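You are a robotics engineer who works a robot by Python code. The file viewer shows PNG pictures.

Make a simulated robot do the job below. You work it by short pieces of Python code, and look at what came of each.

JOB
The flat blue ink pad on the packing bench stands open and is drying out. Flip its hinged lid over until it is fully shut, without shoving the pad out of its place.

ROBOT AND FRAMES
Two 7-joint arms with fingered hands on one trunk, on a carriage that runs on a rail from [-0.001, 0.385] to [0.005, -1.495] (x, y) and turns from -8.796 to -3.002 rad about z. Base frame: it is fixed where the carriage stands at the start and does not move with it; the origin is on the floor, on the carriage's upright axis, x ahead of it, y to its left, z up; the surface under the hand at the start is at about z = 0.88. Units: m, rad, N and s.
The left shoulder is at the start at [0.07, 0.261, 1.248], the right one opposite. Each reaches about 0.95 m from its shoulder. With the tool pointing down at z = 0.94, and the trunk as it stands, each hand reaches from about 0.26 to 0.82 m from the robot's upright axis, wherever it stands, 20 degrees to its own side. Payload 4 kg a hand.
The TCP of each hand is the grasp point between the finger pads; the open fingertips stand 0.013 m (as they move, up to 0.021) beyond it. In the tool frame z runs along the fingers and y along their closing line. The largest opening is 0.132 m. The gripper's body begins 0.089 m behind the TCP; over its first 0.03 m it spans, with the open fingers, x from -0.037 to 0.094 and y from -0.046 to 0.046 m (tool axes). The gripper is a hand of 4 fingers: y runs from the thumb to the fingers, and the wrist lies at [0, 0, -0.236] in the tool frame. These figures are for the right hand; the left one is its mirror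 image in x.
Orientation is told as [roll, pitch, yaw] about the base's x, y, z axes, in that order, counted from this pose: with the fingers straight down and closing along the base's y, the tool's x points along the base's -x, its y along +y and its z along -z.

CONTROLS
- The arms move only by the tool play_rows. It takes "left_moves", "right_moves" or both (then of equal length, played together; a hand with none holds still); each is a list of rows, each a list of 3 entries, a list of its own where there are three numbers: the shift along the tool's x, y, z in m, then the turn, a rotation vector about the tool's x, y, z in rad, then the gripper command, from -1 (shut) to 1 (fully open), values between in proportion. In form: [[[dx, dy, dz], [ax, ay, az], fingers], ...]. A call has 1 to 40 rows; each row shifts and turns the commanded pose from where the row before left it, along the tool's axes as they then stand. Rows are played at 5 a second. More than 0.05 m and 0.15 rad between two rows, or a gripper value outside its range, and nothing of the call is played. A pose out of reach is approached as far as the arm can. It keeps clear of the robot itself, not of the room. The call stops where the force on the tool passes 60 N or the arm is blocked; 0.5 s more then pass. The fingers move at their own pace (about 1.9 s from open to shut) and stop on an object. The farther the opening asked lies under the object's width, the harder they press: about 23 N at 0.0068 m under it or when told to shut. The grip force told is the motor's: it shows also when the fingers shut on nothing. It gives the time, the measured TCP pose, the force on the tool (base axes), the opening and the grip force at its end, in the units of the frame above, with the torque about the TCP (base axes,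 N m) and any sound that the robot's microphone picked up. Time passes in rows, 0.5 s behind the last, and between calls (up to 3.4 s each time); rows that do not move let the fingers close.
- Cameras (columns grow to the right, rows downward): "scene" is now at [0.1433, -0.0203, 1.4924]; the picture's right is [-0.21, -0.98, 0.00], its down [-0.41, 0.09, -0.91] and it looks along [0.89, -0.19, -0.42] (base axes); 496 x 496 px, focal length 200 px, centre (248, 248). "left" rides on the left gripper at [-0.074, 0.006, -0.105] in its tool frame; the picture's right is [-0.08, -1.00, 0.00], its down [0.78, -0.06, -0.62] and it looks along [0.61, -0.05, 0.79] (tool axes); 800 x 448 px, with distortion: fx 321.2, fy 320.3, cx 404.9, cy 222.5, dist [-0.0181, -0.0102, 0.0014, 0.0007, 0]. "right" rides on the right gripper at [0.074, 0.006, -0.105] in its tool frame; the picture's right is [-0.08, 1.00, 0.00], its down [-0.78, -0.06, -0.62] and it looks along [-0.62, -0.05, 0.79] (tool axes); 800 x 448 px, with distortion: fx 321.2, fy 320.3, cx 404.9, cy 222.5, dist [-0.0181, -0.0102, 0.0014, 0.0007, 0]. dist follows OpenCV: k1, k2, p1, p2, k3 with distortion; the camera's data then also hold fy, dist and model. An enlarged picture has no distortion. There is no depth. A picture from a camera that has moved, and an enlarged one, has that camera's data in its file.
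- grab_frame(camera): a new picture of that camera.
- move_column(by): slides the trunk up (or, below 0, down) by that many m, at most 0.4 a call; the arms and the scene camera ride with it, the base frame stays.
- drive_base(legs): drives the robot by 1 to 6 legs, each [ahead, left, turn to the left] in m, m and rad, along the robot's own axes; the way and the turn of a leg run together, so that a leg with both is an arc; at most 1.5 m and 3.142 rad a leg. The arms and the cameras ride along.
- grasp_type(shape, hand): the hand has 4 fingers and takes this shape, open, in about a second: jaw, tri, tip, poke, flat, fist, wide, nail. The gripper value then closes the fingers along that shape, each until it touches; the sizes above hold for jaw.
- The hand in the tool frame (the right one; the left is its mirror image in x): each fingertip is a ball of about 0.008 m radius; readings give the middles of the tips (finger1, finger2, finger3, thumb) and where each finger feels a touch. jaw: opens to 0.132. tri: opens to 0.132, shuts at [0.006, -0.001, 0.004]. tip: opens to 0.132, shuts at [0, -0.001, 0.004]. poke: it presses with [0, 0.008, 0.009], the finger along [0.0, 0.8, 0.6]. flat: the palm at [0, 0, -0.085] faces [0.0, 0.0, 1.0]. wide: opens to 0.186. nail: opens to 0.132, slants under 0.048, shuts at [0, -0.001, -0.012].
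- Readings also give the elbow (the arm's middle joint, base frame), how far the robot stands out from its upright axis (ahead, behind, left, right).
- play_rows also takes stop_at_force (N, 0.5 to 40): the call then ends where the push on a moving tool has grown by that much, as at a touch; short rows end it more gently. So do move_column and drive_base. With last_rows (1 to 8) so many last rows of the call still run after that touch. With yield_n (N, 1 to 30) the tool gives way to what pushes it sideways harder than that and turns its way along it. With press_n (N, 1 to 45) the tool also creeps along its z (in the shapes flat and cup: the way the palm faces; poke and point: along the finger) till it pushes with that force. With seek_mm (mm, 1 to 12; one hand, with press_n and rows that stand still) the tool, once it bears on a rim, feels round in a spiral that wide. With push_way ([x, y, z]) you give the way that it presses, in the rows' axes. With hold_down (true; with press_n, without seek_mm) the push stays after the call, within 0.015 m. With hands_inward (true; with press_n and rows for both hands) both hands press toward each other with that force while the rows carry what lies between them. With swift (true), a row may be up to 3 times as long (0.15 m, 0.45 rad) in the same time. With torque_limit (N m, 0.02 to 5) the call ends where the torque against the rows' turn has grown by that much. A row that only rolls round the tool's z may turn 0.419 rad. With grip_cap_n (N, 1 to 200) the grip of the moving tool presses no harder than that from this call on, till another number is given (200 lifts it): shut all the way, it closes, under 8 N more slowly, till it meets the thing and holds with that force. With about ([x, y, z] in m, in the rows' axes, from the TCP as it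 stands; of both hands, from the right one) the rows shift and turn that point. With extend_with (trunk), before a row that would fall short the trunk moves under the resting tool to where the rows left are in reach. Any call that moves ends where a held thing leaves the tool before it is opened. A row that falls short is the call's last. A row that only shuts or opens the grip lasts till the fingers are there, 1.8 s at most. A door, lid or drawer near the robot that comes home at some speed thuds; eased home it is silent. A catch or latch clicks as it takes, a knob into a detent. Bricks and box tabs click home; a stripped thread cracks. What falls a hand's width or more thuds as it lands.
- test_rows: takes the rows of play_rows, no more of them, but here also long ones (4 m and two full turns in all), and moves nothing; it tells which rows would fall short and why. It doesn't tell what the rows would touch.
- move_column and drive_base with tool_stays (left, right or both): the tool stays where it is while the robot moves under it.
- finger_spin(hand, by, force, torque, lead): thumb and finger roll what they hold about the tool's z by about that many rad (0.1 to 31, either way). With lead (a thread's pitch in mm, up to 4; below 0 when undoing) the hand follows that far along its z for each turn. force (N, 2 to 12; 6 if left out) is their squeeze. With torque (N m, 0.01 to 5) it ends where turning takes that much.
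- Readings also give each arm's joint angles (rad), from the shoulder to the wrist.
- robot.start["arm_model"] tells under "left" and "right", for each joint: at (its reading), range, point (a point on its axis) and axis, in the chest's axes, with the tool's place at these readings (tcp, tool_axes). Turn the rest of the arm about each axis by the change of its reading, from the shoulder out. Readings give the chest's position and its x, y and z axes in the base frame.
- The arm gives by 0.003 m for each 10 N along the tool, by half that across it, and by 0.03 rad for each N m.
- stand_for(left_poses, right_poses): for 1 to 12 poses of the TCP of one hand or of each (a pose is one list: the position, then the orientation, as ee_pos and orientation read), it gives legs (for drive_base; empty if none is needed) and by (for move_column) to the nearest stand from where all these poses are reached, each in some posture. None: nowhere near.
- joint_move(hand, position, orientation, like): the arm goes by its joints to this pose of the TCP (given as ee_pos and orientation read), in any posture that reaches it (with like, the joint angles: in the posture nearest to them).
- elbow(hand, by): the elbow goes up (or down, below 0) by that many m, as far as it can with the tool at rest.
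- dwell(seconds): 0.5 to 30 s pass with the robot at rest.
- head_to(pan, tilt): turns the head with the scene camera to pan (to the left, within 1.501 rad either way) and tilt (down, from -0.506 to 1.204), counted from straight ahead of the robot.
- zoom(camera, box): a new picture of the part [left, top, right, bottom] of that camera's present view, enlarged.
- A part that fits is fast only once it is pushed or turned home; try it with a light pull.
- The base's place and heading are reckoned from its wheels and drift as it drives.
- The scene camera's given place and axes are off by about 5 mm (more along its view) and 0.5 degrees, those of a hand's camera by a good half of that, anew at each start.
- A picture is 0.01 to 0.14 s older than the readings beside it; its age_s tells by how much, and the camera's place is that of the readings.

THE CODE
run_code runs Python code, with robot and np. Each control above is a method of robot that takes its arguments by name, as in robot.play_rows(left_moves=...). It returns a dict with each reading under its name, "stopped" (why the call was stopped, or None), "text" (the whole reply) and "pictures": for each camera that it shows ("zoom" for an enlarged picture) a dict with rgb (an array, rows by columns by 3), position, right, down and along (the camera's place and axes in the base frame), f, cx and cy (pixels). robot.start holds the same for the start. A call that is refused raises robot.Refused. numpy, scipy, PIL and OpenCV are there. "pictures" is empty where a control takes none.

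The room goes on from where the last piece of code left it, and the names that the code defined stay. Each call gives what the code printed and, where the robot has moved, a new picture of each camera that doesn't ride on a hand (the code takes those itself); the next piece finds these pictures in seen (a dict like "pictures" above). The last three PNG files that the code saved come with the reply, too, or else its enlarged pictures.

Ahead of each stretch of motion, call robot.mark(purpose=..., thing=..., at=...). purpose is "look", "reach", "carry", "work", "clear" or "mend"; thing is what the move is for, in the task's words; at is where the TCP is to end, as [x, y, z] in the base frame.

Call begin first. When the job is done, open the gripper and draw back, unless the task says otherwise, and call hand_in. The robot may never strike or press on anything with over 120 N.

Request:
begin()

```text
The code runs in /workdir/runs/start0.
time_s: 0.0
left_ee_pos: [0.6226, 0.0883, 1.1054]
left_orientation: [0.001, -0.002, -0.001]
left_ft_force: [0.3, 0.0, -0.1]
left_ft_torque: [-0.03, 0.02, 0.0]
left_opening: 0.1319
left_gripper_force: 0.0
left_shape: jaw
left_fingertips: [[-0.0221, 0.0736, 0.006], [0.0, 0.0739, 0.005], [0.0226, 0.0734, 0.0048], [0.0009, -0.0756, 0.0038]]
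left_joint angles: [1.696, 0.333, -1.513, 1.162, -1.501, 1.709, -0.733]
left_elbow: [0.4274, 0.3514, 1.298]
right_ee_pos: [0.4594, -0.3486, 1.1622]
right_orientation: [0.002, 0.001, 0.001]
right_ft_force: [-0.6, -0.3, 0.3]
right_ft_torque: [0.01, 0.01, 0.03]
right_opening: 0.132
right_gripper_force: 0.0
right_shape: jaw
right_fingertips: [[0.0235, 0.0732, 0.0053], [0.0002, 0.0738, 0.0055], [-0.0227, 0.0742, 0.0053], [0.0003, -0.0751, 0.0034]]
right_joint angles: [-0.305, 2.34, 0.483, 2.203, 2.222, -1.213, -0.75]
right_elbow: [0.1756, -0.5158, 1.495]
trunk travel left (down, up): [-0.725, 0.215]
robot x, y, heading: [0.0036, -0.0011, 0.001]
stands out: [0.724, 0.218, 0.595, 1.706]
chest position: [-0.0001, 0.0003, 1.2473]
chest axes: [[1.0, 0.0, 0.0], [0.0, 1.0, 0.0], [0.0, 0.0, 1.0]]
head pan, tilt: [-0.215, 0.429]
at 0 s; pictures: scene
```

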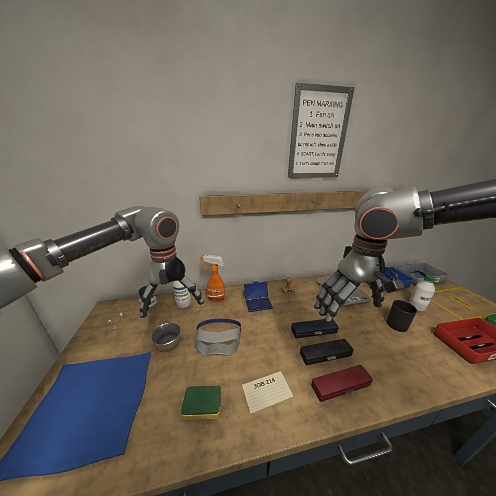

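```python
from PIL import Image
import json
def save(p,name):
    Image.fromarray(p['rgb']).save(name)
def cam(p):
    return {k:(np.round(v,4).tolist() if k!='rgb' and not isinstance(v,str) else None) for k,v in p.items() if k!='rgb'}
print(robot.start.keys())
z=robot.zoom(camera='scene',box=[218,256,300,338])
zp=z['pictures']['zoom']; print(cam(zp), zp['rgb'].shape); save(zp,'z0.png')
l=robot.grab_frame(camera='left'); lp=l['pictures']['left']; save(lp,'l0.png'); print(cam(lp))
r=robot.grab_frame(camera='right'); rp=r['pictures']['right']; save(rp,'r0.png'); print(cam(rp))
print(cam(robot.start['pictures']['scene']))
print(robot.start['arm_model'])
```

```text
dict_keys(['stopped', 'text', 'time_s', 'left_ee_pos', 'left_orientation', 'left_ft_force', 'left_ft_torque', 'left_opening', 'left_gripper_force', 'left_shape', 'left_fingertips', 'left_joint angles', 'left_elbow', 'right_ee_pos', 'right_orientation', 'right_ft_force', 'right_ft_torque', 'right_opening', 'right_gripper_force', 'right_shape', 'right_fingertips', 'right_joint angles', 'right_elbow', 'trunk travel left (down, up)', 'robot x, y, heading', 'stands out', 'chest position', 'chest axes', 'head pan, tilt', 'pictures', 'arm_model'])
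{'position': [0.1433, -0.0203, 1.4924], 'right': [-0.2138, -0.9769, 0.0], 'down': [-0.406, 0.0888, -0.9096], 'along': [0.8885, -0.1945, -0.4156], 'f': 1207.0, 'cx': 181.5, 'cy': -48.4, 'age_s': 0.109} (496, 496, 3)
{'position': [0.6984, 0.0939, 1.2123], 'right': [0.0774, -0.997, -0.0002], 'down': [-0.7854, -0.0611, 0.616], 'along': [-0.6142, -0.0475, -0.7878], 'f': 321.2, 'cx': 404.9, 'cy': 222.5, 'fy': 320.3, 'dist': [-0.0181, -0.0102, 0.0014, 0.0007, 0.0], 'model': None, 'age_s': 0.114}
{'position': [0.3843, -0.3425, 1.2665], 'right': [0.0774, 0.997, 0.0004], 'down': [0.7846, -0.0612, 0.617], 'along': [0.6153, -0.0474, -0.7869], 'f': 321.2, 'cx': 404.9, 'cy': 222.5, 'fy': 320.3, 'dist': [-0.0181, -0.0102, 0.0014, 0.0007, 0.0], 'model': None, 'age_s': 0.109}
{'position': [0.1433, -0.0203, 1.4924], 'right': [-0.2138, -0.9769, 0.0], 'down': [-0.406, 0.0888, -0.9096], 'along': [0.8885, -0.1945, -0.4156], 'f': 199.5, 'cx': 248.0, 'cy': 248.0, 'age_s': 0.109}
{'left': {'at': [1.69629, 0.33371, -1.51285, 1.16187, -1.50063, 1.7085, -0.73374], 'range': [[-1.15192, 2.96706], [-0.40143, 2.56563], [-2.56563, 2.56563], [0.03491, 2.51327], [-2.86234, 2.86234], [-2.00713, 2.00713], [-3.00197, 3.00197]], 'point': [[0.07, 0.1879, 0.0], [0.07, 0.261, 0.0], [0.1748, 0.2976, 0.0132], [0.4292, 0.3535, 0.0471], [0.5224, 0.2969, 0.0638], [0.6234, 0.0883, 0.0946], [0.6234, 0.0883, 0.0396]], 'axis': [[0.0, -1.0, 0.0], [-0.1251, 0.0, 0.9921], [-0.9374, -0.3275, -0.1182], [0.1437, -0.0546, -0.9881], [-0.6637, 0.7353, -0.1372], [0.7423, 0.67, -0.0001], [0.0001, 0.0, 1.0]], 'slides': [False, False, False, False, False, False, False], 'tcp': [0.6234, 0.0883, -0.1417], 'tool_axes': [[-1.0, -0.0005, 0.0001], [-0.0005, 1.0, 0.0], [-0.0001, 0.0, -1.0]]}, 'right': {'at': [-0.30473, 2.34118, 0.48381, 2.20261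, 2.22163, -1.21248, -0.75032], 'range': [[-1.15192, 2.96706], [-0.40143, 2.56563], [-2.56563, 2.56563], [0.03491, 2.51327], [-2.86234, 2.86234], [-2.00713, 2.00713], [-3.00197, 3.00197]], 'point': [[0.07, -0.188, 0.0], [0.07, -0.2611, 0.0], [0.0934, -0.3413, 0.0743], [0.1775, -0.5183, 0.2492], [0.2678, -0.458, 0.23], [0.4586, -0.3482, 0.1514], [0.4587, -0.3481, 0.0964]], 'axis': [[0.0, -1.0, 0.0], [-0.9539, 0.0, 0.3], [0.2089, -0.7176, 0.6643], [-0.2531, 0.6165, 0.7456], [0.6388, 0.6853, -0.3498], [0.7314, -0.682, -0.0004], [0.0004, 0.0011, -1.0]], 'slides': [False, False, False, False, False, False, False], 'tcp': [0.4587, -0.3479, -0.085], 'tool_axes': [[-1.0, 0.0001, -0.0004], [0.0001, 1.0, 0.0011], [0.0004, 0.0011, -1.0]]}}
at 0 s; pictures: z0.png, l0.png, r0.png
```

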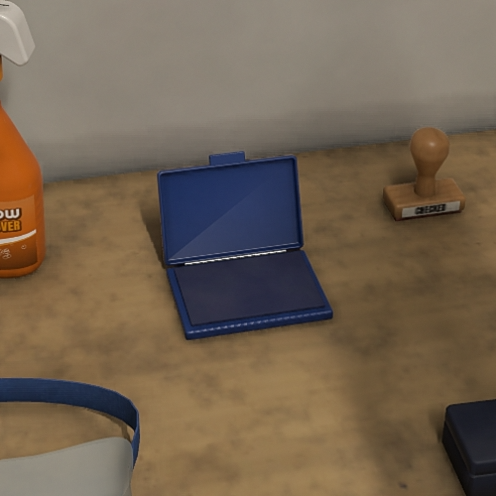

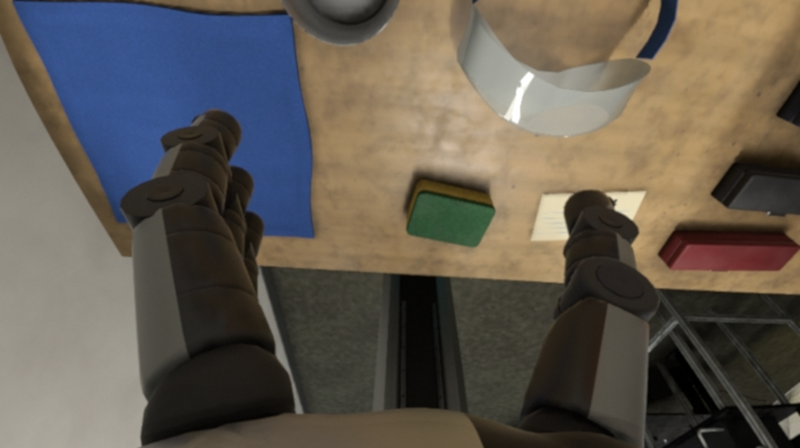

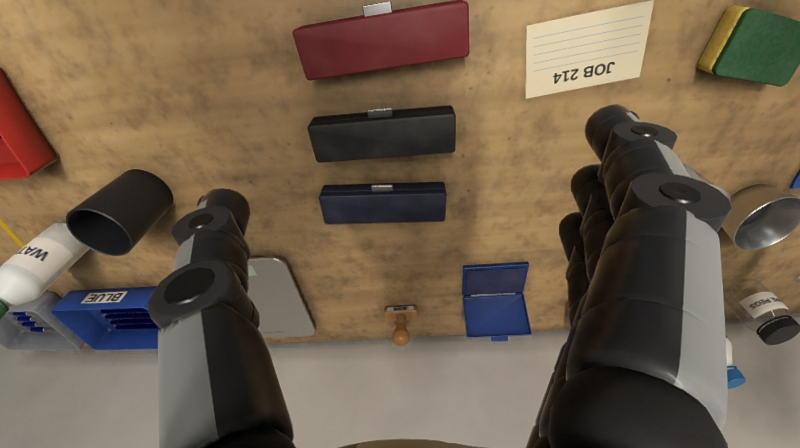

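```python
z=robot.zoom(camera='right',box=[435,240,565,360])
zr=z['pictures']['zoom']; print(cam(zr), zr['rgb'].shape); 
Image.fromarray(zr['rgb']).resize((zr['rgb'].shape[1]*2,zr['rgb'].shape[0]*2),Image.LANCZOS).save('zr.png')
z=robot.zoom(camera='scene',box=[234,272,284,322])
zs=z['pictures']['zoom']; print(cam(zs), zs['rgb'].shape); 
Image.fromarray(zs['rgb']).resize((992,992),Image.LANCZOS).save('zs.png')
z=robot.zoom(camera='scene',box=[170,220,350,400])
zw=z['pictures']['zoom']; print(cam(zw), zw['rgb'].shape); 
Image.fromarray(zw['rgb']).resize((992,992),Image.LANCZOS).save('zw.png')
```

```text
{'position': [0.3843, -0.3425, 1.2665], 'right': [0.0774, 0.997, 0.0004], 'down': [0.7846, -0.0612, 0.617], 'along': [0.6153, -0.0474, -0.7869], 'f': 1186.5, 'cx': 46.4, 'cy': -65.0, 'age_s': 0.109} (448, 800, 3)
{'position': [0.1433, -0.0203, 1.4924], 'right': [-0.2138, -0.9769, 0.0], 'down': [-0.406, 0.0888, -0.9096], 'along': [0.8885, -0.1945, -0.4156], 'f': 1979.5, 'cx': 138.9, 'cy': -238.1, 'age_s': 0.109} (496, 496, 3)
{'position': [0.1433, -0.0203, 1.4924], 'right': [-0.2138, -0.9769, 0.0], 'down': [-0.406, 0.0888, -0.9096], 'along': [0.8885, -0.1945, -0.4156], 'f': 549.9, 'cx': 214.9, 'cy': 77.2, 'age_s': 0.109} (496, 496, 3)
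at 0 s; pictures: zr.png, zs.png, zw.png
```

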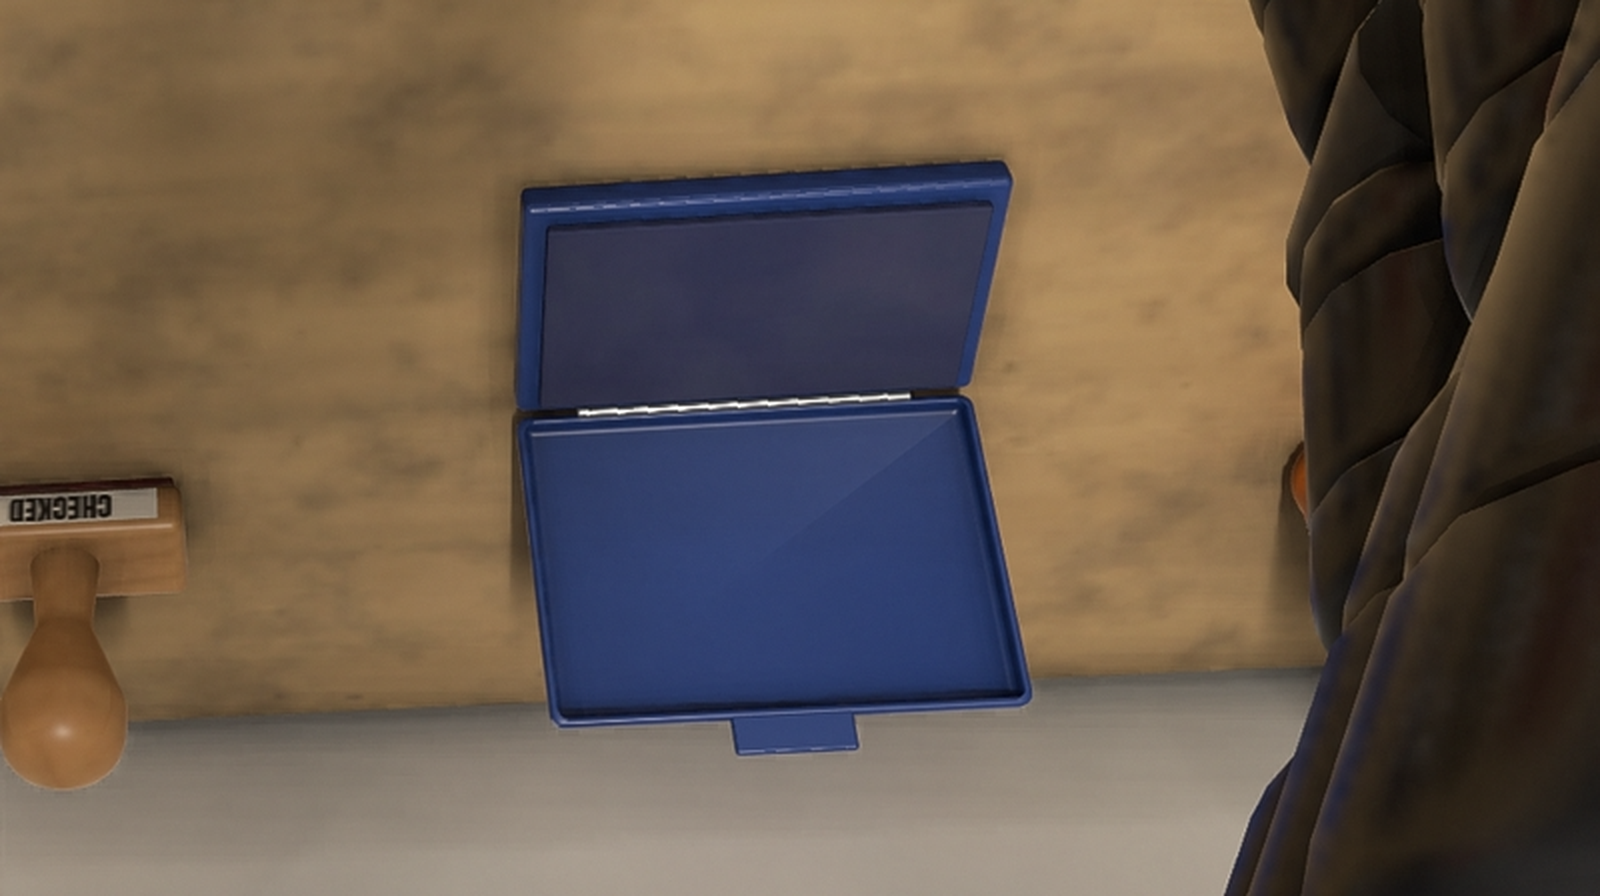

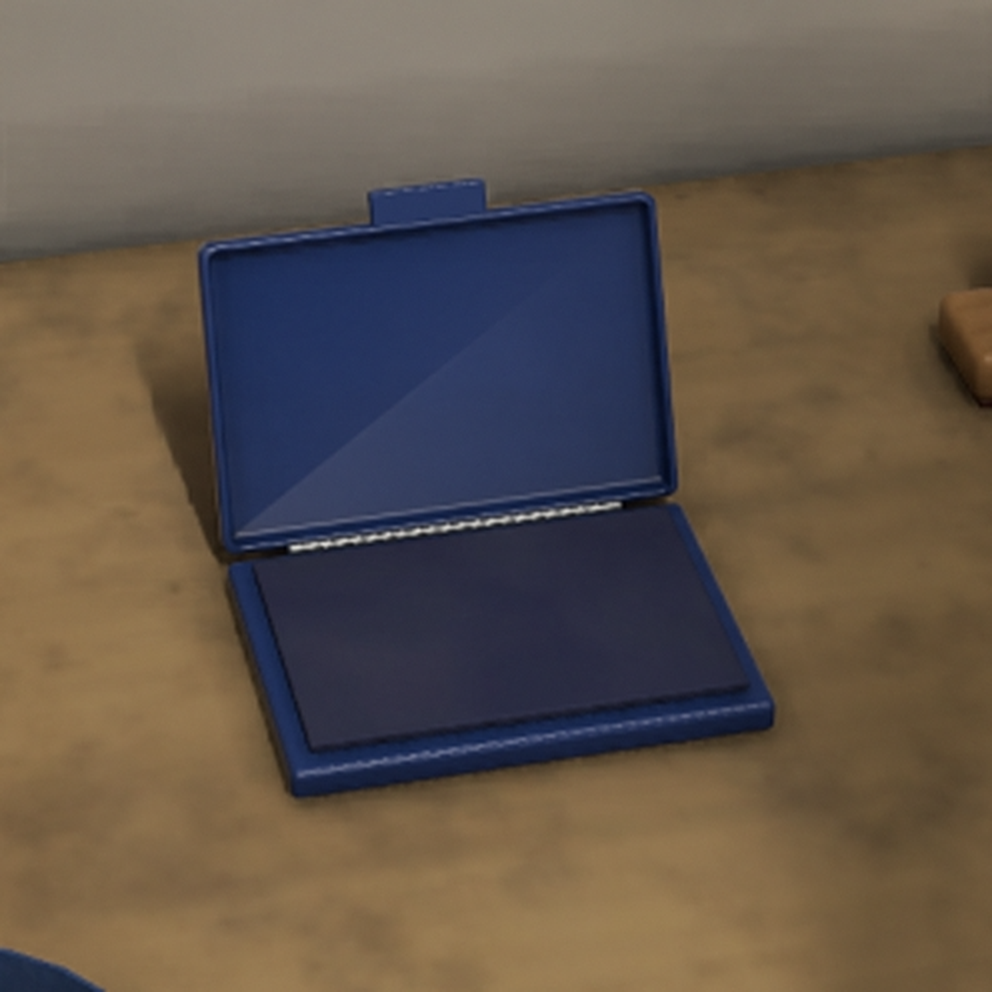

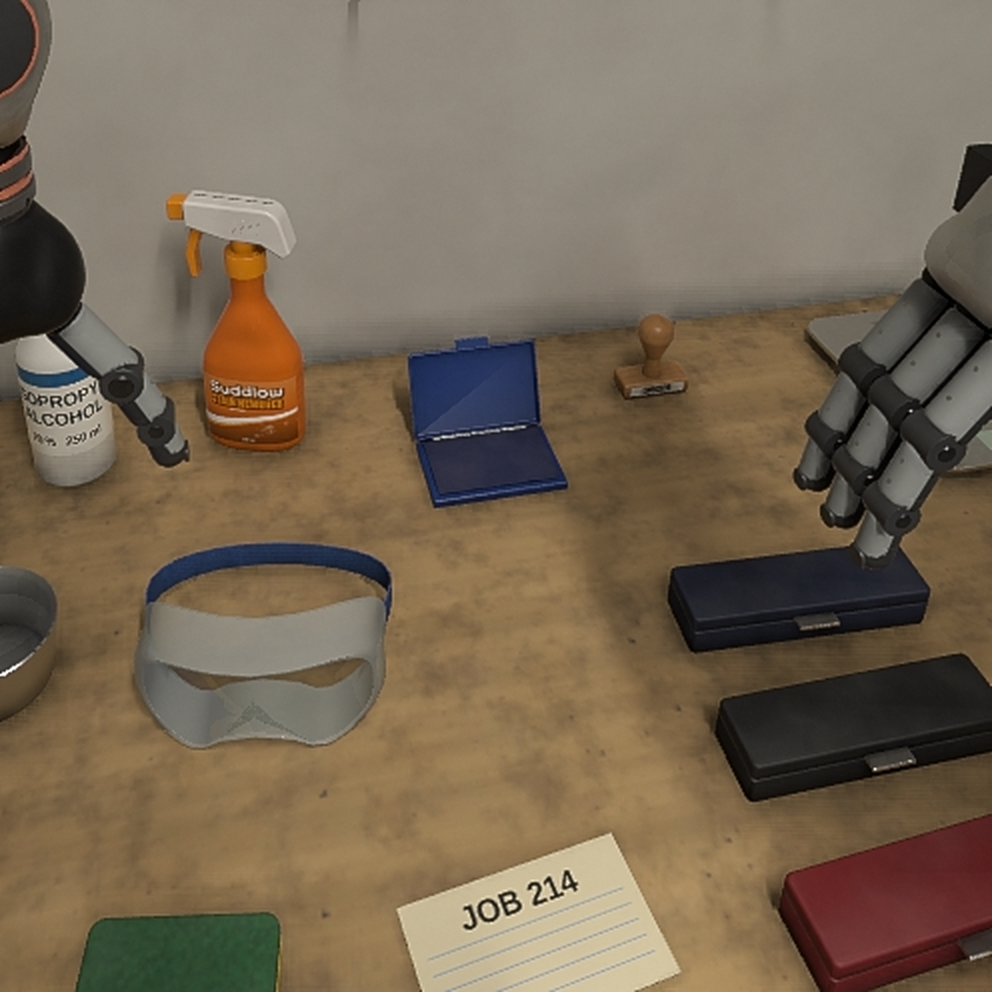

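```python
def ray(p,u,v,s=1):
    u=(u+0.5)/s-0.5 if s!=1 else u; v=(v+0.5)/s-0.5 if s!=1 else v
    d=np.array(p['along'])+np.array(p['right'])*(u-p['cx'])/p['f']+np.array(p['down'])*(v-p['cy'])/p['f']
    return np.array(p['position']),d/np.linalg.norm(d)
def tri(*rs):
    A=np.zeros((3,3));b=np.zeros(3)
    for o,d in rs:
        M=np.eye(3)-np.outer(d,d);A+=M;b+=M@o
    x=np.linalg.solve(A,b)
    return x,[np.linalg.norm(np.cross(x-o,d)) for o,d in rs]
def onz(r,z):
    o,d=r; return o+d*(z-o[2])/d[2]
def proj(p,X,s=1):
    v=np.array(X)-np.array(p['position']); zc=v@np.array(p['along'])
    return np.array([(p['cx']+p['f']*(v@np.array(p['right']))/zc),(p['cy']+p['f']*(v@np.array(p['down']))/zc)])*s
pts={
'tabL':((370,191),(858,749)),
'tabR':((484,180),(737,754)),
'lidTL':((200,246),(1031,704)),
'lidTR':((653,194),(555,725)),
'hingeL':((289,548),(911,396)),
'hingeR':((621,505),(578,413)),
'inkFL':((312,748),(992,205)),
'inkFR':((750,684),(548,229)),
'baseFLbot':((293,797),(1006,161)),
'baseFRbot':((774,727),(523,189)),
}
P={}
for k,(a,b) in pts.items():
    x,e=tri(ray(zs,*a,2),ray(zr,*b,2)); P[k]=x; print(k,np.round(x,4),np.round(e,4))
for zt in (0.88,0.87):
    print('wall',[np.round(onz(ray(zr,*a,2),zt),3) for a in [(140,720),(1310,668)]],[np.round(onz(ray(zs,*a,2),zt),3) for a in [(0,262),(990,146)]])
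print('stamp top',tri(ray(zw,655,330,2),ray(zr,62,728,2)))
print('spray',onz(ray(zw,257,432,2),0.88))
```

```text
tabL [ 0.8931 -0.2062  0.9652] [0.0034 0.0034]
tabR [ 0.893  -0.2336  0.9647] [0.003 0.003]
lidTL [ 0.8902 -0.1652  0.9577] [0.0036 0.0036]
lidTR [ 0.8898 -0.2742  0.9572] [0.0029 0.0029]
hingeL [ 0.8575 -0.1795  0.894 ] [0.0036 0.0036]
hingeR [ 0.8586 -0.2598  0.8925] [0.0031 0.0031]
inkFL [ 0.7913 -0.1702  0.8943] [0.0036 0.0036]
inkFR [ 0.7922 -0.2696  0.8931] [0.0033 0.0033]
baseFLbot [ 0.7868 -0.1651  0.8855] [0.0038 0.0038]
baseFRbot [ 0.7877 -0.2742  0.8842] [0.0031 0.0031]
wall [array([ 0.997, -0.376,  0.88 ]), array([ 0.997, -0.047,  0.88 ])] [array([ 1.01 , -0.135,  0.88 ]), array([ 1.006, -0.411,  0.88 ])]
wall [array([ 1.013, -0.377,  0.87 ]), array([ 1.013, -0.039,  0.87 ])] [array([ 1.024, -0.137,  0.87 ]), array([ 1.02 , -0.417,  0.87 ])]
stamp top (array([ 0.90351436, -0.39067205,  0.94328264]), [np.float64(0.002523339856203362), np.float64(0.0025233398562031378)])
spray [ 0.92202378 -0.03757872  0.88      ]
at 0 s; pictures: none, as the robot has not moved
```

```python
z=robot.zoom(camera='scene',box=[300,225,410,335]); zh=z['pictures']['zoom']
Image.fromarray(zh['rgb']).resize((992,992),Image.LANCZOS).save('zh.png')
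z=robot.zoom(camera='scene',box=[120,225,220,325]); zl=z['pictures']['zoom']
Image.fromarray(zl['rgb']).resize((992,992),Image.LANCZOS).save('zl.png')
z=robot.zoom(camera='scene',box=[0,0,496,496]); za=z['pictures']['zoom']
Image.fromarray(za['rgb']).resize((992,992),Image.LANCZOS).save('za.png')
s0=robot.start['pictures']['scene']
for a in [(98,301),(0,440),(150,495),(495,393)]:
    print(a,np.round(onz(ray(s0,*a),0.882),3))
```

```text
(98, 301) [1.018 0.503 0.882]
(0, 440) [0.504 0.502 0.882]
(150, 495) [0.338 0.136 0.882]
(495, 393) [ 0.33  -0.78   0.882]
at 0 s; pictures: zh.png, zl.png, za.png
```

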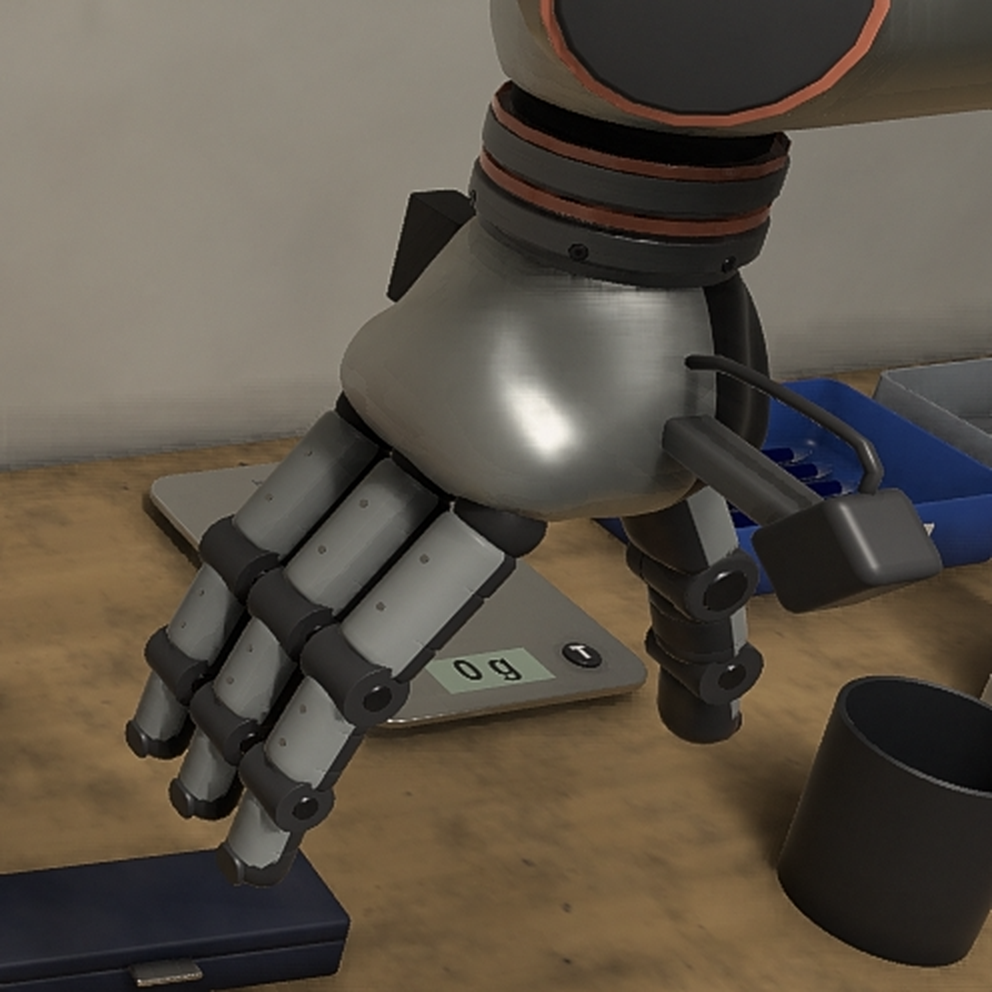

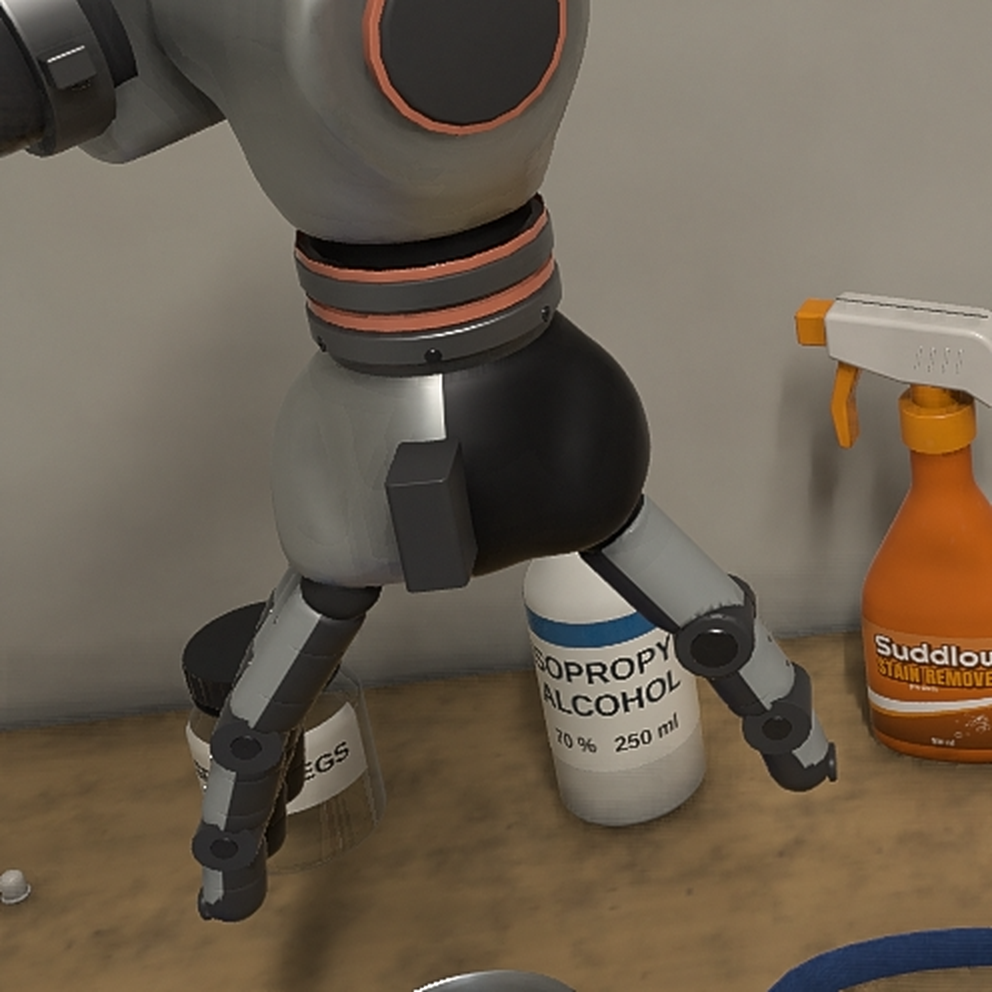

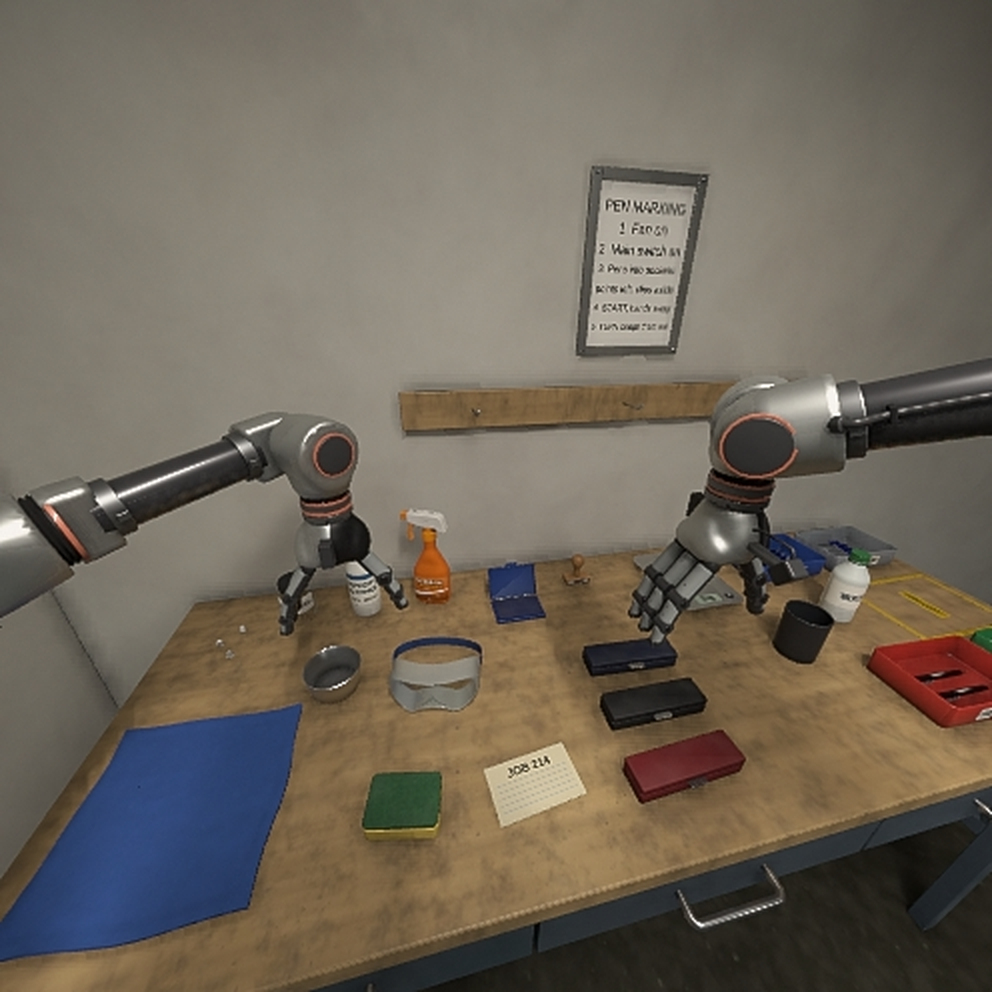

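```python
r=ray(za,80,660,2); print('left wall corner',r[0]+r[1]*(1.01-r[0][0])/r[1][0])
for a in [(476,412),(634,406)]:
    r=ray(za,*a,2); print('hook',r[0]+r[1]*(0.97-r[0][0])/r[1][0])
robot.mark(purpose='reach',thing='lid of the ink pad',at=[0.91,-0.22,0.95])
o=robot.grasp_type(shape='poke',hand='right'); print(o['text'])
z=robot.zoom(camera='scene',box=[300,225,410,335]); zh=z['pictures']['zoom']
Image.fromarray(zh['rgb']).resize((992,992),Image.LANCZOS).save('zh.png')
r=robot.grab_frame(camera='right'); rp1=r['pictures']['right']; save(rp1,'r1.png')
```

```text
left wall corner [1.01       0.76968377 0.76962417]
hook [ 0.97       -0.15713529  1.30535622]
hook [ 0.97       -0.52283443  1.30162276]
time_s: 1.6
left_ee_pos: [0.6226, 0.0883, 1.1054]
left_orientation: [0.001, -0.002, -0.001]
left_ft_force: [0.2, 0.2, -0.2]
left_ft_torque: [-0.01, 0.03, 0.0]
left_opening: 0.1319
left_gripper_force: 0.0
left_shape: jaw
left_fingertips: [[-0.0221, 0.0736, 0.006], [0.0, 0.0739, 0.005], [0.0226, 0.0734, 0.0048], [0.0009, -0.0756, 0.0038]]
left_joint angles: [1.696, 0.333, -1.513, 1.162, -1.501, 1.709, -0.733]
left_elbow: [0.4274, 0.3514, 1.298]
right_ee_pos: [0.4594, -0.3486, 1.1622]
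right_orientation: [0.002, 0.001, 0.001]
right_ft_force: [-0.5, -0.5, 0.0]
right_ft_torque: [0.0, 0.01, -0.01]
right_opening: 0.0
right_gripper_force: 0.1
right_shape: poke
right_fingertips: [[0.0228, 0.0099, -0.0308], [-0.0004, 0.0095, -0.032], [-0.0229, 0.0104, -0.0312], [-0.0008, 0.0029, 0.0035]]
right_joint angles: [-0.305, 2.34, 0.483, 2.203, 2.222, -1.213, -0.75]
right_elbow: [0.1756, -0.5158, 1.495]
trunk travel left (down, up): [-0.725, 0.215]
robot x, y, heading: [0.0036, -0.0011, 0.001]
stands out: [0.724, 0.218, 0.595, 1.706]
chest position: [-0.0001, 0.0003, 1.2473]
chest axes: [[1.0, 0.0, 0.0], [0.0, 1.0, 0.0], [0.0, 0.0, 1.0]]
head pan, tilt: [-0.215, 0.429]
at 2 s; pictures: scene, zh.png, r1.png
```

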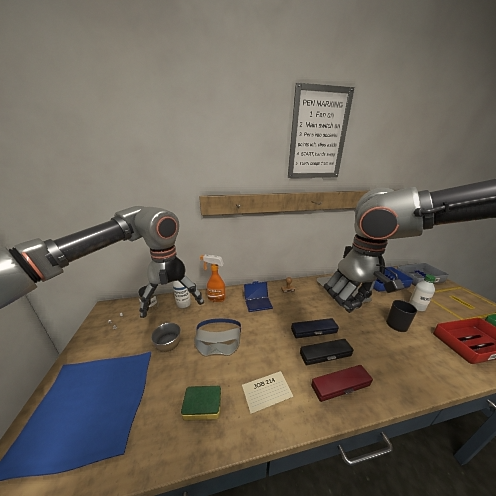

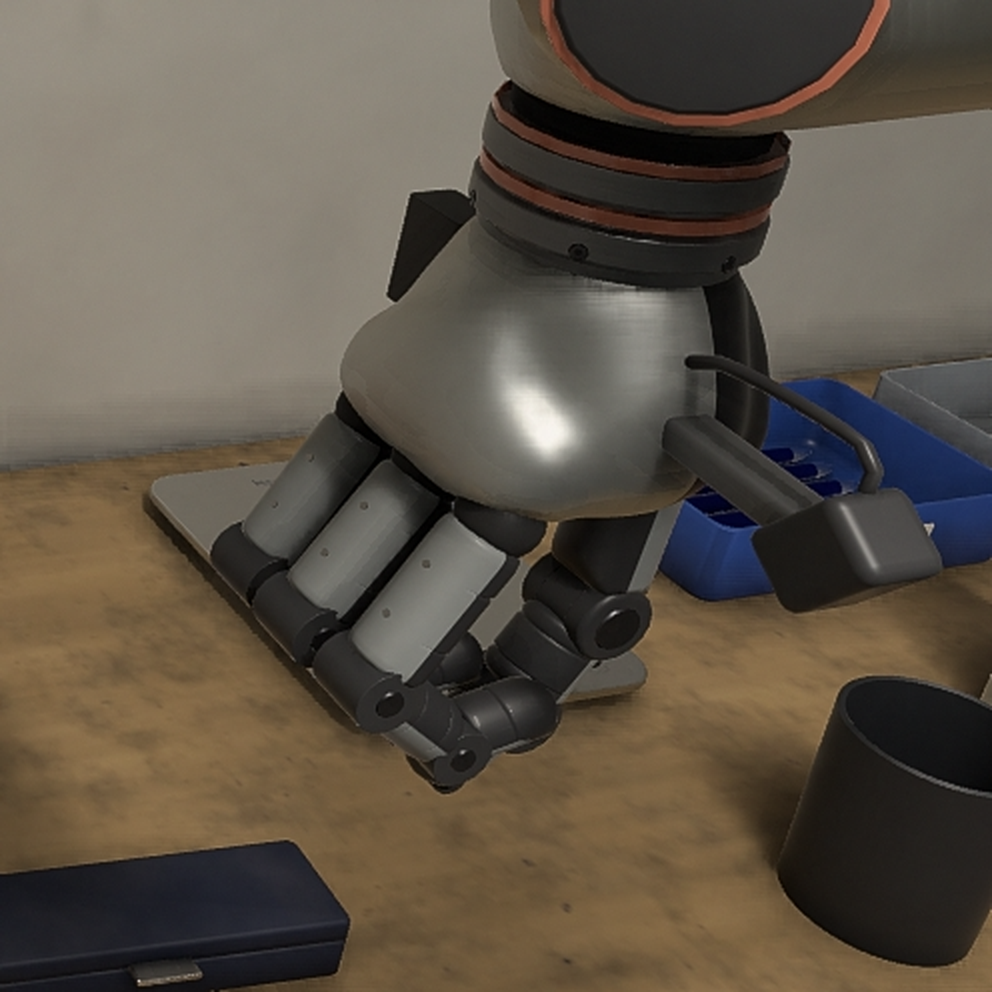

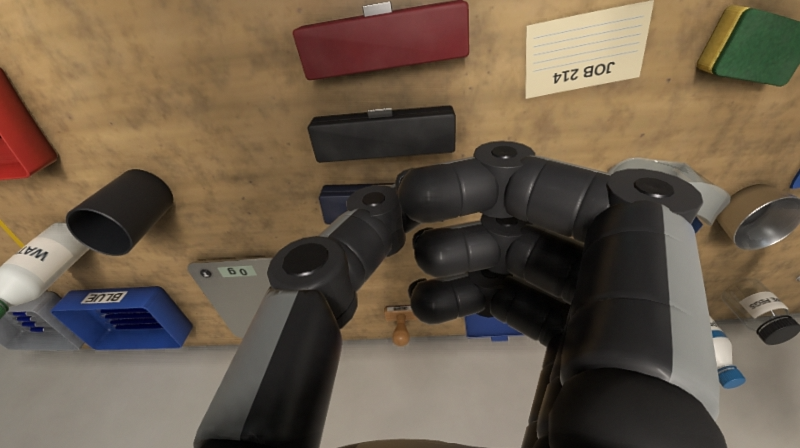

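```python
from scipy.spatial.transform import Rotation as Rot, Slerp
R0=np.diag([-1.,1,-1])
def Rof(o): return Rot.from_euler('xyz',o).as_matrix()@R0
def oof(R): return Rot.from_matrix(R@R0.T).as_euler('xyz')
def rows_from(p,R,poses,g=-1):
    rows=[]
    for q,Q in poses:
        d=R.T@(np.array(q)-p); w=Rot.from_matrix(R.T@Q).as_rotvec()
        rows.append([d.tolist(),w.tolist(),g]); p=np.array(q);R=Q
    return rows
for th in (8,12,18):
    t=np.radians(th)
    poses=[[0.918,-0.22,0.985,-t,0,np.pi/2],[0.912,-0.22,0.945,-t,0,np.pi/2],[0.80,-0.22,0.905,-t,0,np.pi/2]]
    s=robot.stand_for(right_poses=poses); print(th,s['text'])
# finger joints from the hand camera picture (x plane of finger1 = 0.023, of thumb = 0)
import cv2
def ray_h(p,u,v):
    K=np.array([[p['f'],0,p['cx']],[0,p['fy'],p['cy']],[0,0,1]])
    n=cv2.undistortPoints(np.array([[[u,v]]],float),K,np.array(p['dist'],float))[0,0]
    d=np.array(p['along'])+n[0]*np.array(p['right'])+n[1]*np.array(p['down'])
    return np.array(p['position']),d/np.linalg.norm(d)
p=np.array(o['right_ee_pos']);R=Rof(o['right_orientation'])
for nm,uv,xp in [('f1 PIP',(653,187),0.034),('f1 DIP',(504,152),0.033),('th MCP',(305,258),0.012),('th IP',(373,198),0.011)]:
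    oo,d=ray_h(rp1,*uv); oo=R.T@(oo-p); d=R.T@d
    print(nm,np.round(oo+d*(xp-oo[0])/d[0],4))
```

```text
8 legs: [[0.0003, -0.0716, 0.0], [0.0, 0.0, 1.047]]
by: 0.0
12 legs: [[0.0003, -0.0716, 0.0], [0.0, 0.0, 1.047]]
by: 0.0
18 legs: [[0.0003, -0.0716, 0.0], [0.0, 0.0, 1.047]]
by: 0.0
f1 PIP [ 0.034   0.0581 -0.0442]
f1 DIP [ 0.033   0.031  -0.0208]
th MCP [ 0.012  -0.0278 -0.0374]
th IP [ 0.011  -0.0105 -0.0066]
at 2 s; pictures: scene
```

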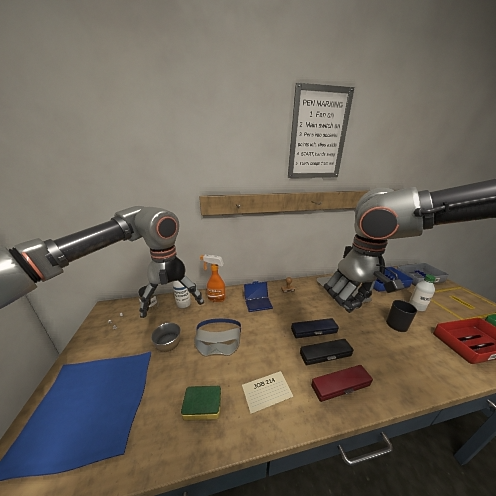

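```python
def Rz(a): return Rot.from_euler('z',a).as_matrix()
p0=np.array(o['right_ee_pos']);Rr0=Rof(o['right_orientation'])
c0=np.array([0.0,0.0,0])
for psi in (25,30,35,40,45):
  for th in (10,16):
    t=np.radians(th); Q=Rof([-t,0,np.pi/2]); M=Rz(-np.radians(psi))
    W=[[0.84,-0.22,1.04],[0.92,-0.22,0.985],[0.915,-0.22,0.942],[0.858,-0.22,0.96],[0.80,-0.22,0.905],[0.76,-0.22,1.02]]
    rows=rows_from(p0,Rr0,[(M@np.array(w),M@Q) for w in W])
    s=robot.test_rows(right_moves=rows); print(psi,th,s['text'].replace('\n',' | '))
```

```text
25 10 right hand would fall short: row 2, 3, 4 (row 2: joint 1, 2 at its end (1 is at the shoulder); short by 0.03 m and 0.0 rad; another posture of the arm reaches the last pose; with extend_with the robot looks for a place from which the rows are in reach) | right fingertips at the last pose, as now bent (base frame): [[0.572, -0.534, 1.049], [0.581, -0.514, 1.05], [0.591, -0.493, 1.049], [0.593, -0.519, 1.016]]
25 16 right hand would fall short: row 2, 3 (row 2: joint 1, 2 at its end (1 is at the shoulder); short by 0.009 m and 0.0 rad; another posture of the arm reaches the last pose; with extend_with the robot looks for a place from which the rows are in reach) | right fingertips at the last pose, as now bent (base frame): [[0.569, -0.533, 1.048], [0.578, -0.512, 1.049], [0.588, -0.492, 1.048], [0.593, -0.519, 1.016]]
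30 10 right hand would fall short: row 2, 3 (row 2: joint 1 at its end (1 is at the shoulder); short by 0.008 m and 0.0 rad; another posture of the arm reaches the last pose; with extend_with the robot looks for a place from which the rows are in reach) | right fingertips at the last pose, as now bent (base frame): [[0.523, -0.582, 1.049], [0.534, -0.562, 1.05], [0.546, -0.542, 1.049], [0.545, -0.569, 1.016]]
30 16 right hand would fall short: row 3 (row 3: joint 1 at its end (1 is at the shoulder); short by 0.004 m and 0.0 rad; another posture of the arm reaches the last pose; with extend_with the robot looks for a place from which the rows are in reach) | right fingertips at the last pose, as now bent (base frame): [[0.52, -0.581, 1.048], [0.531, -0.561, 1.049], [0.543, -0.541, 1.048], [0.546, -0.569, 1.016]]
35 10 every row is in reach | right fingertips at the last pose, as now bent (base frame): [[0.47, -0.626, 1.049], [0.483, -0.607, 1.05], [0.496, -0.588, 1.049], [0.494, -0.614, 1.016]]
35 16 every row is in reach | right fingertips at the last pose, as now bent (base frame): [[0.467, -0.624, 1.048], [0.48, -0.605, 1.049], [0.494, -0.586, 1.048], [0.494, -0.615, 1.016]]
40 10 every row is in reach | right fingertips at the last pose, as now bent (base frame): [[0.413, -0.664, 1.049], [0.428, -0.647, 1.05], [0.443, -0.629, 1.049], [0.438, -0.655, 1.016]]
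40 16 every row is in reach | right fingertips at the last pose, as now bent (base frame): [[0.411, -0.662, 1.048], [0.426, -0.645, 1.049], [0.441, -0.627, 1.048], [0.439, -0.655, 1.016]]
45 10 every row is in reach | right fingertips at the last pose, as now bent (base frame): [[0.354, -0.698, 1.049], [0.37, -0.681, 1.05], [0.386, -0.665, 1.049], [0.379, -0.691, 1.016]]
45 16 every row is in reach | right fingertips at the last pose, as now bent (base frame): [[0.352, -0.696, 1.048], [0.368, -0.679, 1.049], [0.384, -0.663, 1.048], [0.38, -0.691, 1.016]]
at 2 s; pictures: scene
```

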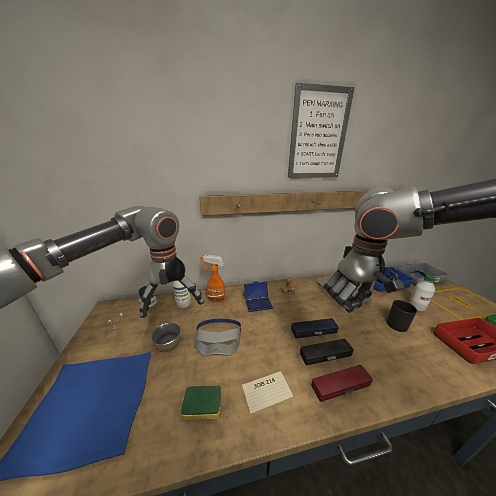

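```python
for psi in (40,45):
  for th in (12,):
   for xm in (0.93,0.94,0.95,0.96):
    t=np.radians(th); Q=Rof([-t,0,np.pi/2]); M=Rz(-np.radians(psi))
    W=[[0.84,-0.22,1.04],[xm,-0.22,0.985],[xm,-0.22,0.935],[0.858,-0.22,0.96],[0.80,-0.22,0.89],[0.76,-0.22,1.02]]
    rows=rows_from(p0,Rr0,[(M@np.array(w),M@Q) for w in W])
    s=robot.test_rows(right_moves=rows); print(psi,th,xm,s['text'].split('\n')[0][:150])
for psi in (40,45):
    M=Rz(np.radians(psi))
    print(psi,'left tcp',M@np.array(o['left_ee_pos']),'left elbow',M@np.array(o['left_elbow']),'right',M@p0, 'r elbow',M@np.array(o['right_elbow']))
```

```text
40 12 0.93 every row is in reach
40 12 0.94 every row is in reach
40 12 0.95 right hand would fall short: row 3 (row 3: joint 1 at its end (1 is at the shoulder); short by 0.019 m and 0.0 rad; another posture of the arm reaches
40 12 0.96 right hand would fall short: row 3 (row 3: joint 1 at its end (1 is at the shoulder); short by 0.047 m and 0.0 rad; another posture of the arm reaches
45 12 0.93 every row is in reach
45 12 0.94 every row is in reach
45 12 0.95 every row is in reach
45 12 0.96 every row is in reach
40 left tcp [0.42018112 0.46784129 1.1054    ] left elbow [0.10153183 0.54391544 1.298     ] right [0.57599658 0.02825354 1.1622    ] r elbow [ 0.46606725 -0.28225222  1.495     ]
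45 left tcp [0.37780715 0.50268221 1.1054    ] left elbow [0.05374012 0.55069476 1.298     ] right [0.57134228 0.07834743 1.1622    ] r elbow [ 0.48889363 -0.24055773  1.495     ]
at 2 s; pictures: scene
```

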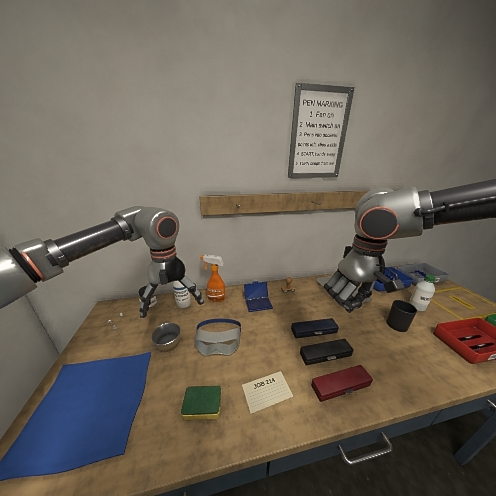

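```python
robot.mark(purpose='reach',thing='lid of the ink pad',at=[0.84,-0.22,1.04])
o=robot.drive_base(legs=[[0,0,0.72]]); print(o['text'])
r=robot.grab_frame(camera='right'); rp2=r['pictures']['right']; save(rp2,'r2.png')
s=robot.grab_frame(camera='scene'); s2=s['pictures']['scene']; print(cam(s2))
c=proj(s2,[0.84,-0.22,0.92]); print(c)
z=robot.zoom(camera='scene',box=[int(c[0]-35),int(c[1]-35),int(c[0]+35),int(c[1]+35)]); zs2=z['pictures']['zoom']
Image.fromarray(zs2['rgb']).resize((992,992),Image.LANCZOS).save('zs2.png')
for k,v in P.items(): print(k,proj(zs2,v,2).round())
```

```text
time_s: 3.8
left_ee_pos: [0.4105, 0.4781, 1.1059]
left_orientation: [-0.003, 0.0, 0.719]
left_ft_force: [0.2, -0.2, 0.1]
left_ft_torque: [-0.01, 0.0, 0.0]
left_opening: 0.1319
left_gripper_force: 0.0
left_shape: jaw
left_fingertips: [[-0.0221, 0.0736, 0.006], [0.0, 0.0739, 0.005], [0.0226, 0.0734, 0.0048], [0.0009, -0.0756, 0.0038]]
left_joint angles: [1.696, 0.335, -1.511, 1.162, -1.501, 1.707, -0.733]
left_elbow: [0.092, 0.5482, 1.2942]
right_ee_pos: [0.573, 0.0411, 1.1623]
right_orientation: [-0.002, 0.002, 0.718]
right_ft_force: [0.0, 0.1, -0.2]
right_ft_torque: [-0.06, -0.02, 0.03]
right_opening: 0.0
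right_gripper_force: 0.0
right_shape: poke
right_fingertips: [[0.0228, 0.0112, -0.0331], [-0.0003, 0.011, -0.0332], [-0.0226, 0.0108, -0.033], [0.0001, 0.0004, 0.0043]]
right_joint angles: [-0.305, 2.342, 0.483, 2.203, 2.222, -1.213, -0.75]
right_elbow: [0.4727, -0.2709, 1.4966]
trunk travel left (down, up): [-0.725, 0.215]
robot x, y, heading: [0.0014, 0.0029, 0.721]
stands out: [0.724, 1.211, 0.529, 1.367]
chest position: [-0.0003, 0.0007, 1.2472]
chest axes: [[0.7523, 0.6588, -0.0002], [-0.6588, 0.7523, -0.0009], [-0.0005, 0.0008, 1.0]]
head pan, tilt: [-0.215, 0.429]
{'position': [0.1207, 0.0802, 1.4924], 'right': [0.4828, -0.8757, 0.0009], 'down': [-0.3635, -0.2014, -0.9096], 'along': [0.7967, 0.4388, -0.4156], 'f': 199.5, 'cx': 248.0, 'cy': 248.0, 'age_s': 0.095}
[427.06326268 341.88619146]
tabL [446. 201.]
tabR [586. 243.]
lidTL [237. 173.]
lidTR [794. 337.]
hingeL [242. 466.]
hingeR [645. 600.]
inkFL [239. 652.]
inkFR [785. 844.]
baseFLbot [203. 683.]
baseFRbot [801. 897.]
at 4 s; pictures: scene, r2.png, zs2.png
```

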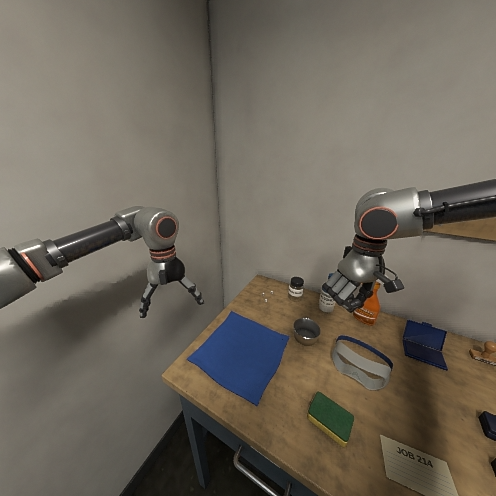

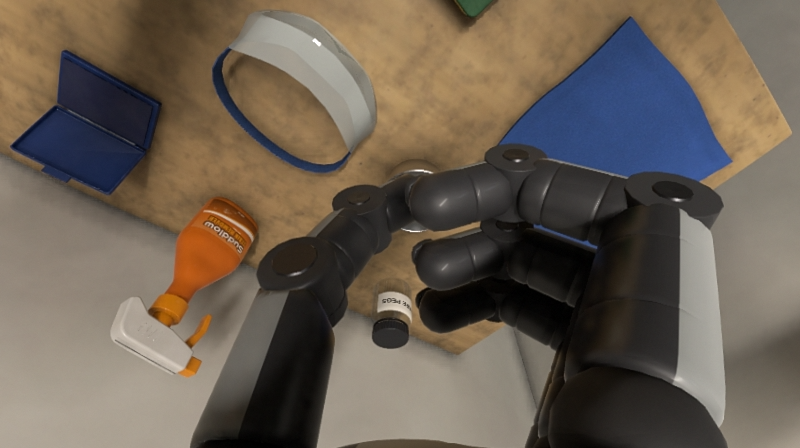

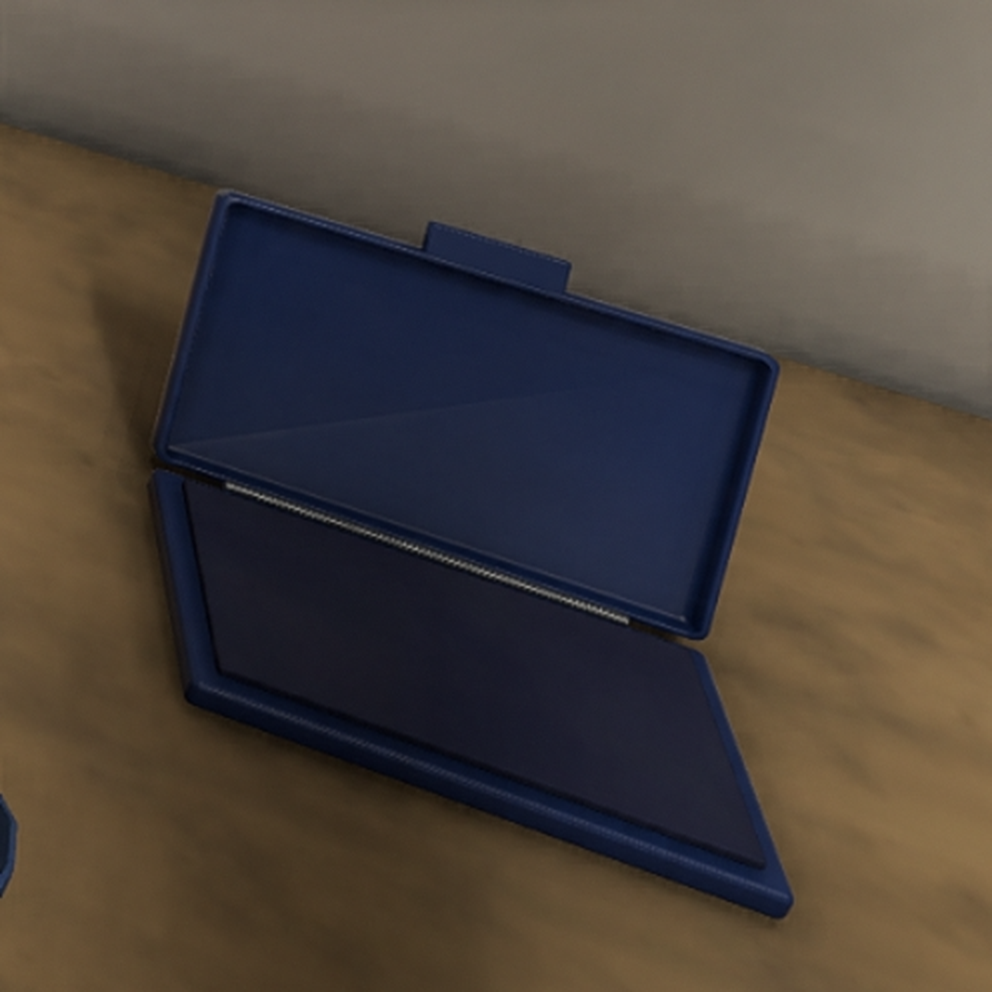

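```python
z=robot.zoom(camera='right',box=[0,40,175,205]); zr2=z['pictures']['zoom']; print(cam(zr2))
Image.fromarray(zr2['rgb']).resize((1600,896),Image.LANCZOS).save('zr2.png')
for k,v in P.items(): print(k,proj(zr2,v,2).round())
```

```text
{'position': [0.5138, -0.0033, 1.267], 'right': [-0.5993, 0.8005, -0.0024], 'down': [0.6301, 0.4735, 0.6154], 'along': [0.4937, 0.3673, -0.7882], 'f': 765.4, 'cx': 1130.6, 'cy': 490.9, 'age_s': 0.095}
tabL [563. 795.]
tabR [416. 730.]
lidTL [795. 858.]
lidTR [215. 602.]
hingeL [933. 612.]
hingeR [566. 427.]
inkFL [1022.  429.]
inkFR [525. 154.]
baseFLbot [1072.  414.]
baseFRbot [537. 114.]
at 4 s; pictures: zr2.png
```

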